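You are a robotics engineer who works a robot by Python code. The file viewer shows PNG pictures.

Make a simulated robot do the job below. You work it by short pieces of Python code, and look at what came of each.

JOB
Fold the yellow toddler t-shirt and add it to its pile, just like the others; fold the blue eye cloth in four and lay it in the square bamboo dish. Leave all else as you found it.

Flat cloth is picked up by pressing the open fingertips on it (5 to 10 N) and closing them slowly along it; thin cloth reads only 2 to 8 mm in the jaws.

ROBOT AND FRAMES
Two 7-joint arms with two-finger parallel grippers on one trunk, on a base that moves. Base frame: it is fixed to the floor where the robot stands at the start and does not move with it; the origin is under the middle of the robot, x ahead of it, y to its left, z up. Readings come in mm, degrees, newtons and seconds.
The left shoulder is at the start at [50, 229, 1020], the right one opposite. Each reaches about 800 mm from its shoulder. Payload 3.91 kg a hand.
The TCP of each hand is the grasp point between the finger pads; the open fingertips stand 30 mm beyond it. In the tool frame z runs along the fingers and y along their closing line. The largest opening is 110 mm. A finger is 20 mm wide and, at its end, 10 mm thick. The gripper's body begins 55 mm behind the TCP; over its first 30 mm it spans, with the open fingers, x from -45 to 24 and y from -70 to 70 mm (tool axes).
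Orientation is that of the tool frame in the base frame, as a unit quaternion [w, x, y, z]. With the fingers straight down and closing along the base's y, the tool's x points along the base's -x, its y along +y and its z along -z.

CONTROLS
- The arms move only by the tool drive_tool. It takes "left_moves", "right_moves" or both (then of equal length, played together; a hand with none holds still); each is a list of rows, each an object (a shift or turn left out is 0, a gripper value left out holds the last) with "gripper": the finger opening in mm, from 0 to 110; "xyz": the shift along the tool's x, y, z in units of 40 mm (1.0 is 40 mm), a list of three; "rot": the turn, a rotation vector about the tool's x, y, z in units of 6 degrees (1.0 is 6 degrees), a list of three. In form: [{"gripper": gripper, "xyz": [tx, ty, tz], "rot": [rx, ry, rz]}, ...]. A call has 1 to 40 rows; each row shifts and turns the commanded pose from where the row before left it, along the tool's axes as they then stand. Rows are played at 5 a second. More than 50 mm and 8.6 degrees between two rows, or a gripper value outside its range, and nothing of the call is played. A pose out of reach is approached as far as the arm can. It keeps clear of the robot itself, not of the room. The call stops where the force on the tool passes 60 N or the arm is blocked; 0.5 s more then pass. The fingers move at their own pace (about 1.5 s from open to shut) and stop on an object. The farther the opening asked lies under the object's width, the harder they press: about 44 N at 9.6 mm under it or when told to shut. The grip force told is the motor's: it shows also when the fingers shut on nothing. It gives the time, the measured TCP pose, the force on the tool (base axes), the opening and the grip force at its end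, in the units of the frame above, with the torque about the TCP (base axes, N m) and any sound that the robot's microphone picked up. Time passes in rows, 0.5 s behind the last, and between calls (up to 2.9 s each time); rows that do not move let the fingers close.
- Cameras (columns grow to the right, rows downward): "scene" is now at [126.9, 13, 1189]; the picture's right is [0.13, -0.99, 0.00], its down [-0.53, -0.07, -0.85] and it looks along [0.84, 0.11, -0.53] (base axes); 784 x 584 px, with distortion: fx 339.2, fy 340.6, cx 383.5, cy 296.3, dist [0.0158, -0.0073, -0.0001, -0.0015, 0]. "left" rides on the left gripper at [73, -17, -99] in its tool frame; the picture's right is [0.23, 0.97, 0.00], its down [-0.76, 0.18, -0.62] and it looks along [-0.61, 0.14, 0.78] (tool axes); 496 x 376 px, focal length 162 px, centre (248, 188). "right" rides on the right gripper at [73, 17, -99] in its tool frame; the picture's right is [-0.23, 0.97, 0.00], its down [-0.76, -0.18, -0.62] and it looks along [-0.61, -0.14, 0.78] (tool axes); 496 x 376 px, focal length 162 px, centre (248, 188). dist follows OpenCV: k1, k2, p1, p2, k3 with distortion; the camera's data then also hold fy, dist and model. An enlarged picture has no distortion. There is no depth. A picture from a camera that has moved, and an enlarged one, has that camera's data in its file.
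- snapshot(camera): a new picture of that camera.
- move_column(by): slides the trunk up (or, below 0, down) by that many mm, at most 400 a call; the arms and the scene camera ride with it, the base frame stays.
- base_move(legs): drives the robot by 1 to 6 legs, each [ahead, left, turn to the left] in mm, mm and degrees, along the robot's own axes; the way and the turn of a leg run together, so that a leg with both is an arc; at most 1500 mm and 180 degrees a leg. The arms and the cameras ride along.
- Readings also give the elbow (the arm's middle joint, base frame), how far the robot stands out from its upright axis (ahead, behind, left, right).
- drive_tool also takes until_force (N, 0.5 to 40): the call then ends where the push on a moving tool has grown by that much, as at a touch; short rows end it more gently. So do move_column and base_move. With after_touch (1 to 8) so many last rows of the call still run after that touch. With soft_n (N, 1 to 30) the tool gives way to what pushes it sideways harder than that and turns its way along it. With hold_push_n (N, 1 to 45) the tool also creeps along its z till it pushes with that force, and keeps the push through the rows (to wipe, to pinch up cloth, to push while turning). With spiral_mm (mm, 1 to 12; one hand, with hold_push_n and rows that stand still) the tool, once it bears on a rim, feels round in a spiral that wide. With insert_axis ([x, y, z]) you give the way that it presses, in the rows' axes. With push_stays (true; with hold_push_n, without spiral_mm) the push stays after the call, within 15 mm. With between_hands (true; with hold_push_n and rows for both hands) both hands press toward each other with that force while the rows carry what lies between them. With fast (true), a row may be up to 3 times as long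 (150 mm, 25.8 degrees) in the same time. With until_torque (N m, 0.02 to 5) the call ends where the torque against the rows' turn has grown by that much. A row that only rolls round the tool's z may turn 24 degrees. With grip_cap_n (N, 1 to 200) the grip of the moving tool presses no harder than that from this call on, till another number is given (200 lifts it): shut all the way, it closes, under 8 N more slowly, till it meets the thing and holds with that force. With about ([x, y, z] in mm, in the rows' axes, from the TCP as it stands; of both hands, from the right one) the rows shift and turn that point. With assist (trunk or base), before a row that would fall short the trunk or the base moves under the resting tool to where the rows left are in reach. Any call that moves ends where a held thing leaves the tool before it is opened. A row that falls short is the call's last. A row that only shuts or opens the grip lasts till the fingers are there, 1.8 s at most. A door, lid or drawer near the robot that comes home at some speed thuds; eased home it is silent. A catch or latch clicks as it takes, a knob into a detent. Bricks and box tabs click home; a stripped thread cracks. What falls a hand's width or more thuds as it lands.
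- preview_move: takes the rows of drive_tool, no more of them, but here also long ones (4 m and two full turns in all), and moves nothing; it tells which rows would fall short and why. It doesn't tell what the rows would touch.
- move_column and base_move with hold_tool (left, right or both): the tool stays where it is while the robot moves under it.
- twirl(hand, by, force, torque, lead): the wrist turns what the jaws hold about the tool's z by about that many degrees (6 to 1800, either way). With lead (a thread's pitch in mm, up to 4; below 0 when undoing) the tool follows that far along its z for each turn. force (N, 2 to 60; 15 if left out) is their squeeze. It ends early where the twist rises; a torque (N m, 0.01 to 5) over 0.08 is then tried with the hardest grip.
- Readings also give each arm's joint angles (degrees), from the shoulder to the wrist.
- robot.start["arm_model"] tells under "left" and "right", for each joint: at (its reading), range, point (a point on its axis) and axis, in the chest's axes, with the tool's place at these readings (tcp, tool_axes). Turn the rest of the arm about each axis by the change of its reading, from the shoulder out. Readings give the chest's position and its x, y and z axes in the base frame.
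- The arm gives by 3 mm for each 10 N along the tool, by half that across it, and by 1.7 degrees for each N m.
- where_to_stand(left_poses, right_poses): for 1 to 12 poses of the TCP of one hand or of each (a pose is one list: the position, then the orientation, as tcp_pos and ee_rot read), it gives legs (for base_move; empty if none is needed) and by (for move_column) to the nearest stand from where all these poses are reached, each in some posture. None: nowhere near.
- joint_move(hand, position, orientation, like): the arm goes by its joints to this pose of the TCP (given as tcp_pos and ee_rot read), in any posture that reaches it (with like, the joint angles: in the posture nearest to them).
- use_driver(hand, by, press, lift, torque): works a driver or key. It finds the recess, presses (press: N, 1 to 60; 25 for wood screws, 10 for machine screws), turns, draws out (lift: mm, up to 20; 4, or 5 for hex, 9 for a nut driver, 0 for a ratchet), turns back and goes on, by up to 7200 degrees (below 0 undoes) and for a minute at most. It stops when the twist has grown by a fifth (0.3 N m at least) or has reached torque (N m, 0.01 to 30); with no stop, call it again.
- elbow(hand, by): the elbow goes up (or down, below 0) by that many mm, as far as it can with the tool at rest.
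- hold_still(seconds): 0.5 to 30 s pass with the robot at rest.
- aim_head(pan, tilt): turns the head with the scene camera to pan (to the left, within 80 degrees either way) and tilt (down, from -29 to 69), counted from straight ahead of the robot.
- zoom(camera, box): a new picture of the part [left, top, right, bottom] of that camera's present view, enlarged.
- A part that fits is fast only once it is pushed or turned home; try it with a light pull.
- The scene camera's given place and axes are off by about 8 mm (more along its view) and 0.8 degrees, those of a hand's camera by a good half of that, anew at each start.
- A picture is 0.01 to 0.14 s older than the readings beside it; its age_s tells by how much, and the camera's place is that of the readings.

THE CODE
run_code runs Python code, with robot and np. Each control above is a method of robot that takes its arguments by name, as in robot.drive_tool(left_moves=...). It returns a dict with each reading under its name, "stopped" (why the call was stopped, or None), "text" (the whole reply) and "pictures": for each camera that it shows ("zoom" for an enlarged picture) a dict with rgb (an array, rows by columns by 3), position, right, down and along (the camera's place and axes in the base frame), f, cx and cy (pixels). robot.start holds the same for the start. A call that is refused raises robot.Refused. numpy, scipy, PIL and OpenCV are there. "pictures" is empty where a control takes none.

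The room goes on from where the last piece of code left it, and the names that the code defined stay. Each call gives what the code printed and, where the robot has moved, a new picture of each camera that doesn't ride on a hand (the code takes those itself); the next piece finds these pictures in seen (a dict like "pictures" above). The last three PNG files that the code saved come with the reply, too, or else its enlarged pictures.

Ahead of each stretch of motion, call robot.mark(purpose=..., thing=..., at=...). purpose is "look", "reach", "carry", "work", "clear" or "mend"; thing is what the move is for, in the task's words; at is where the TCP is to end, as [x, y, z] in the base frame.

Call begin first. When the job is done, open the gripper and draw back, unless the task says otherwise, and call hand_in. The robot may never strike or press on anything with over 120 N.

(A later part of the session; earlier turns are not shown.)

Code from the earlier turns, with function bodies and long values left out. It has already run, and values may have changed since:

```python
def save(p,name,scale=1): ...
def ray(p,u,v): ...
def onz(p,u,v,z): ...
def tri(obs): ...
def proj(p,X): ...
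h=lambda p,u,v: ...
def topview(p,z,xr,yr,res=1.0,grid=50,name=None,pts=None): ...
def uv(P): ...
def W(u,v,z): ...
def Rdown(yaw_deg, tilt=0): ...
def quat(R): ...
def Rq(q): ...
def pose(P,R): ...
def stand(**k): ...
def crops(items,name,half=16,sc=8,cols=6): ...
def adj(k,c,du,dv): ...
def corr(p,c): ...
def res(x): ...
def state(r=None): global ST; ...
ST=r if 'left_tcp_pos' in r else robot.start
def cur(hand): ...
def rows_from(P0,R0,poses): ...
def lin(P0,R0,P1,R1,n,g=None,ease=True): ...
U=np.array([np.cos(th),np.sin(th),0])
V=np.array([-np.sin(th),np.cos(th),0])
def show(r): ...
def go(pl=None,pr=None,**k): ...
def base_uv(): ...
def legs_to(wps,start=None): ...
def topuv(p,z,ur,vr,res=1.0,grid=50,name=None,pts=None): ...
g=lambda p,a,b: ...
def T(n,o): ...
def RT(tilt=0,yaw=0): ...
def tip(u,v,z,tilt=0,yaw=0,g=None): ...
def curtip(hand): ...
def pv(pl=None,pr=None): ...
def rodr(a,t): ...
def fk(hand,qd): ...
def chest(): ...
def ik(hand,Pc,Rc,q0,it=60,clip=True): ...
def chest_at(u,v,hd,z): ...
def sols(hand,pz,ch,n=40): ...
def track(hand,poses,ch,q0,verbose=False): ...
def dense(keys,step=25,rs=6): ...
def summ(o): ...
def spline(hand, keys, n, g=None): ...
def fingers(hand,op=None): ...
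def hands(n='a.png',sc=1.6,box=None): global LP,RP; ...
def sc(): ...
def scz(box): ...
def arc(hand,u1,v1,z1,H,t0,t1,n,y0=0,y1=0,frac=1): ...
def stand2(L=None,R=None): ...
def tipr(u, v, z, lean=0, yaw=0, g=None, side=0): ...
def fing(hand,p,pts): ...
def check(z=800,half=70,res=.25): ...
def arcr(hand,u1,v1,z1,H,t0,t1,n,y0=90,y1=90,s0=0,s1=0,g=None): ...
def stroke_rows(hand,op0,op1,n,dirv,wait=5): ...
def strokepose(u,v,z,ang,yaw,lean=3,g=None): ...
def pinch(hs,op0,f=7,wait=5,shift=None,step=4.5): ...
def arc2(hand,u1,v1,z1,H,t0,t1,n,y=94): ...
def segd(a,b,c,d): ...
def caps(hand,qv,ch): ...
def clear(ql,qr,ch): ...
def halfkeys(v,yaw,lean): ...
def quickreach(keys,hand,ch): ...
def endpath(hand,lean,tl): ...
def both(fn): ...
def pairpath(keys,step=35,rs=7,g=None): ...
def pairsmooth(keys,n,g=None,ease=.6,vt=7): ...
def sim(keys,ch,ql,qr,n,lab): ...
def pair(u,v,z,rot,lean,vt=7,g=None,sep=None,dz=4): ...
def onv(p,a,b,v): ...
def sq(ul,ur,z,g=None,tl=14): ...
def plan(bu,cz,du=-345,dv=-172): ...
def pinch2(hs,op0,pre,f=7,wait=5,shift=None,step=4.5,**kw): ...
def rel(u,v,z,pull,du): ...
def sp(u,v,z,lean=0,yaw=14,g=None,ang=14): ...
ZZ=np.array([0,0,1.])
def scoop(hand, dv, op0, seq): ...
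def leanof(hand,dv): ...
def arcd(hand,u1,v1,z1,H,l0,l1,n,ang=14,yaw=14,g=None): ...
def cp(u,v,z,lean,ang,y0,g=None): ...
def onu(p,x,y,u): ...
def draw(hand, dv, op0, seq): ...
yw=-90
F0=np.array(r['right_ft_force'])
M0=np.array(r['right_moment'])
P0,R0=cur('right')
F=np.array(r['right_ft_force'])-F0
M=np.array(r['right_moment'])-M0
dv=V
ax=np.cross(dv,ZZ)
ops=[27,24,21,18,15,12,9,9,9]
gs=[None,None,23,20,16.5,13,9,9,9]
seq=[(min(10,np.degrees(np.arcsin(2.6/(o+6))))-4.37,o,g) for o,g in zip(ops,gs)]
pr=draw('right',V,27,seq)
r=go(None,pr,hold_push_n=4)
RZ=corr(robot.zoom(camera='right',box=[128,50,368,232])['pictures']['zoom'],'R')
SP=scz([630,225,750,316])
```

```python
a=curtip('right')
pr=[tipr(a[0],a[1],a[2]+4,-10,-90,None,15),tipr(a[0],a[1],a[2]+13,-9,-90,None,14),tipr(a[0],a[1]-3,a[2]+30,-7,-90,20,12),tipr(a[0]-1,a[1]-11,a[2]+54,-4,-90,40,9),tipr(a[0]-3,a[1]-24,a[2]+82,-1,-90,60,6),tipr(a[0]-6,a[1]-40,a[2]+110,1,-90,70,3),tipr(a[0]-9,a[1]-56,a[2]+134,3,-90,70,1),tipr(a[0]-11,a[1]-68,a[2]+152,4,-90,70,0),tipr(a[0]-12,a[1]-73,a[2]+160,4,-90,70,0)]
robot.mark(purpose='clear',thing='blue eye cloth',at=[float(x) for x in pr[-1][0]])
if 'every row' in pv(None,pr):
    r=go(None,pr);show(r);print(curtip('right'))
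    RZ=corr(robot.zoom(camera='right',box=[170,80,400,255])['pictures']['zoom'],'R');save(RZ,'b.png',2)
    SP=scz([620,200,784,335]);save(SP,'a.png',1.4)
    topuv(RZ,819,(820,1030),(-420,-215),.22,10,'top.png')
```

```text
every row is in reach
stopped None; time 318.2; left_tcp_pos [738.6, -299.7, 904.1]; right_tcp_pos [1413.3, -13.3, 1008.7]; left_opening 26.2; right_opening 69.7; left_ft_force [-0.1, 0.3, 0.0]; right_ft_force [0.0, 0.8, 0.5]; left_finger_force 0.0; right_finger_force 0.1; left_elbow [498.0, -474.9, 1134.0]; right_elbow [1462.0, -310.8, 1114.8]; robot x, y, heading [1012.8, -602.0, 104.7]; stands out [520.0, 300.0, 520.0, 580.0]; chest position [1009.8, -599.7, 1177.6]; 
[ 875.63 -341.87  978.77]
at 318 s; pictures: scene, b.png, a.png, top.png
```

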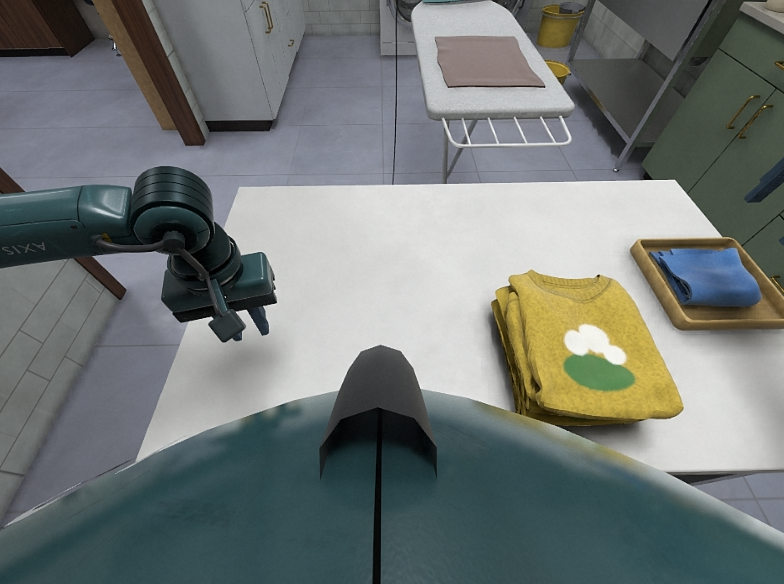

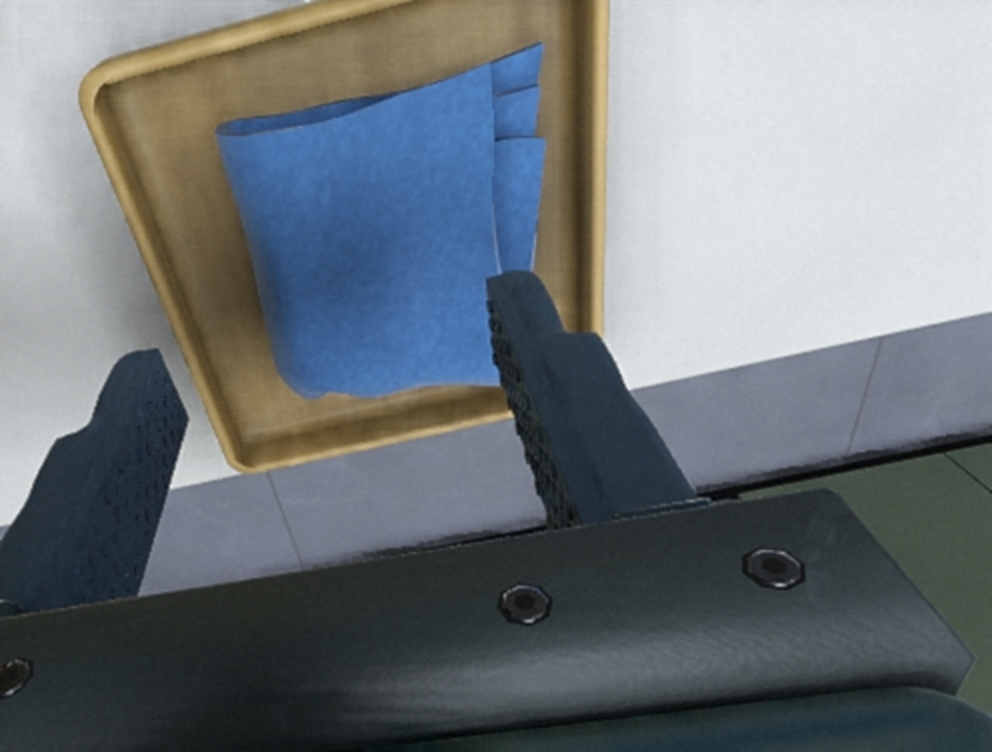

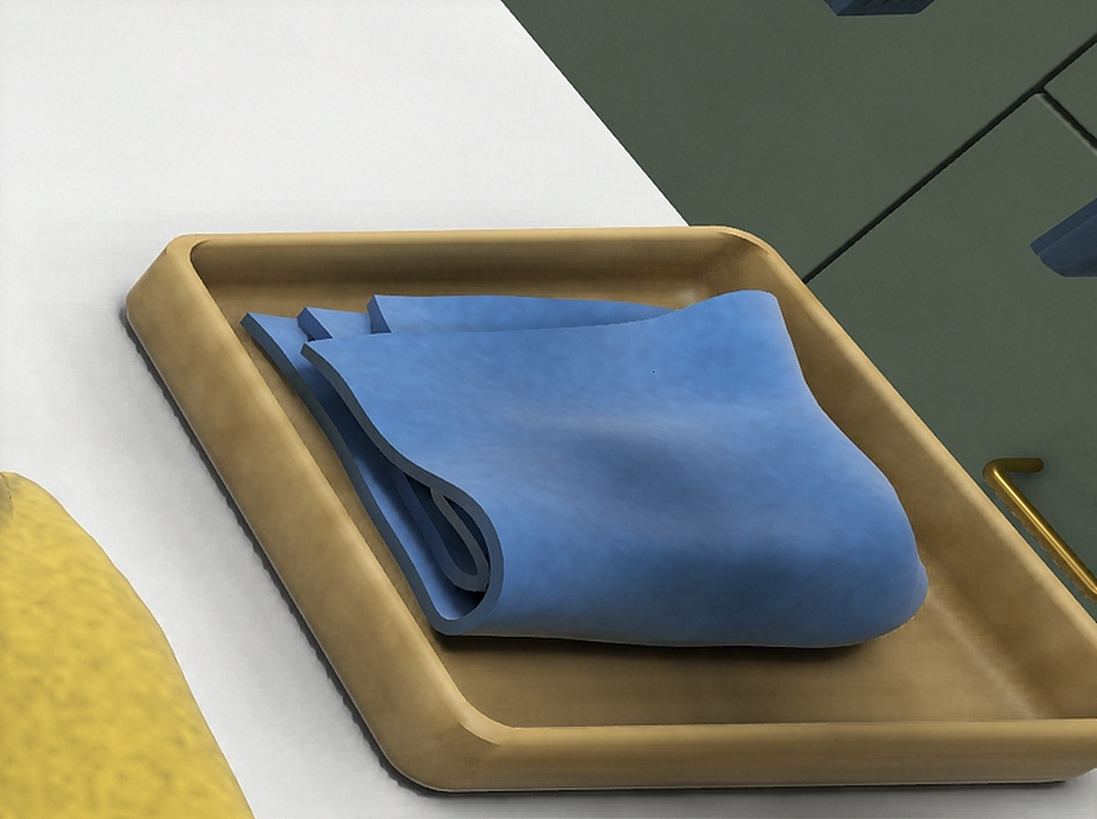

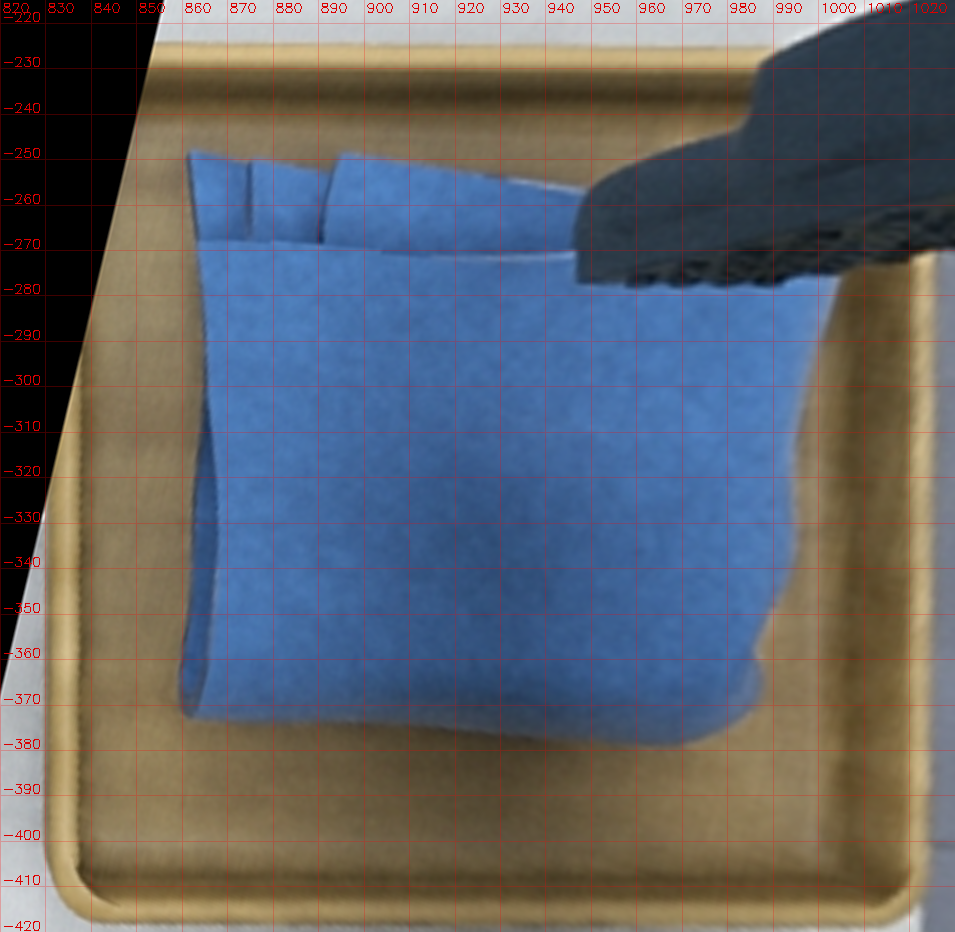

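```python
p=scz([470,215,784,449]);save(p,'a.png',1.5)
topuv(p,885,(470,760),(-620,-290),.4,20,'top.png')
print(curtip('left'),curtip('right'),ST.get('stops so far'))
```

```text
[ 149.77 -446.88  874.1 ] [ 875.63 -341.87  978.77] 1
at 318 s; pictures: a.png, top.png
```

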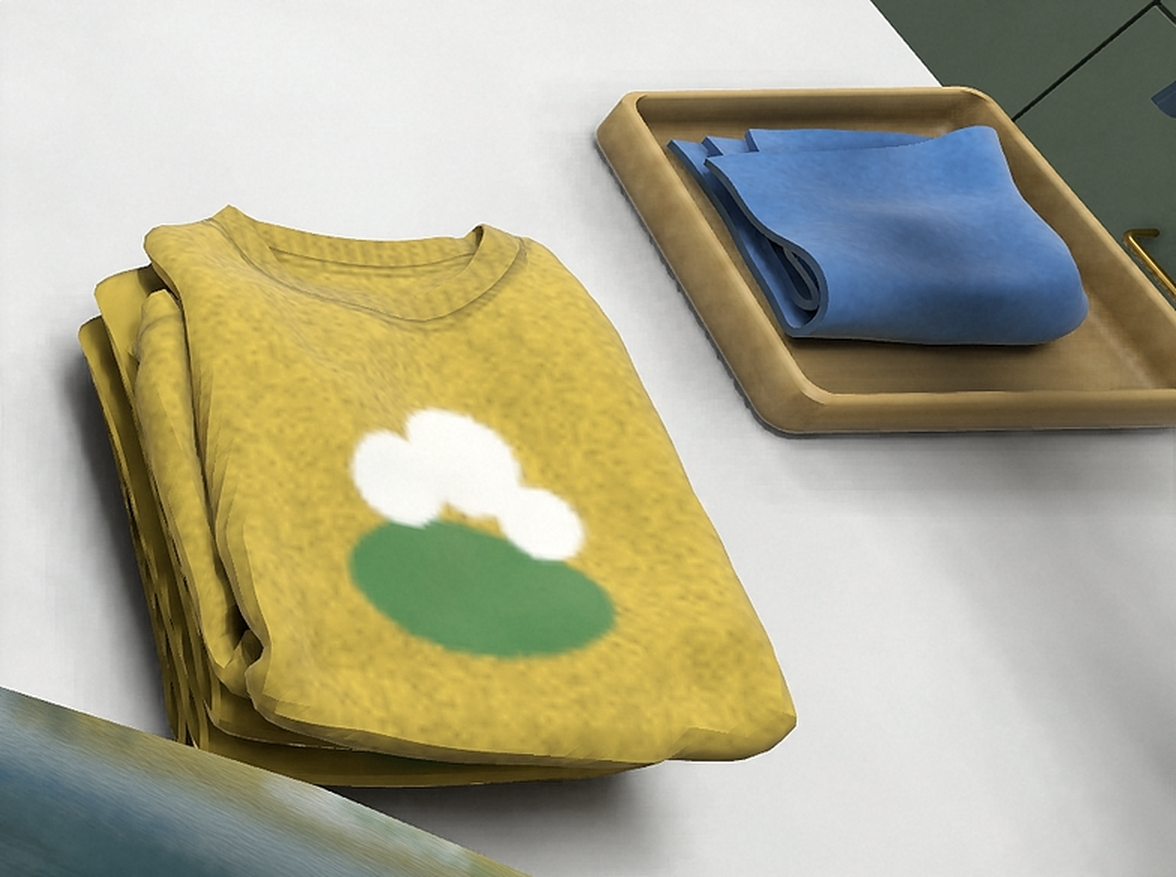

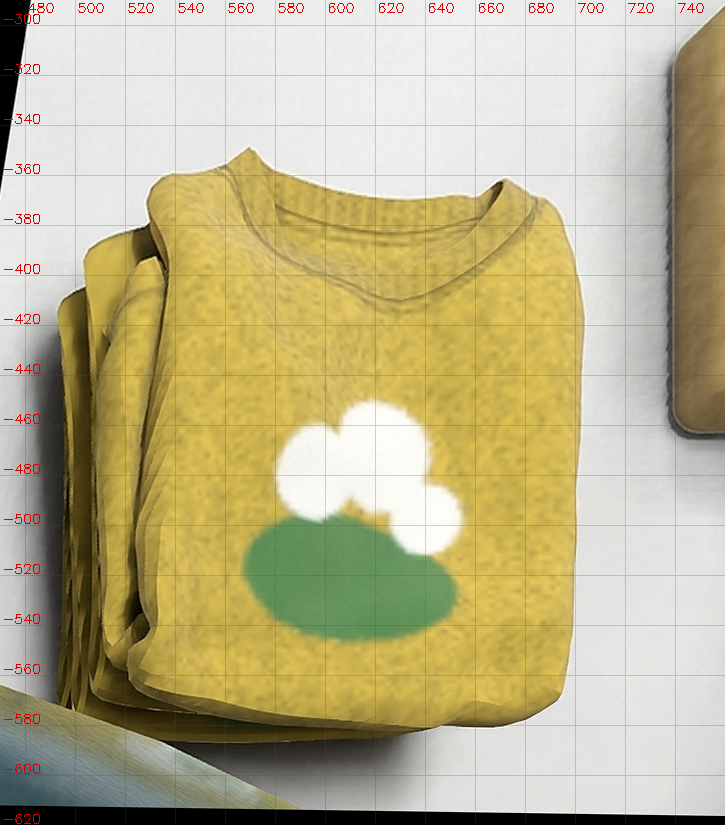

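Request:
hand_in()

```text
Handed in.
```

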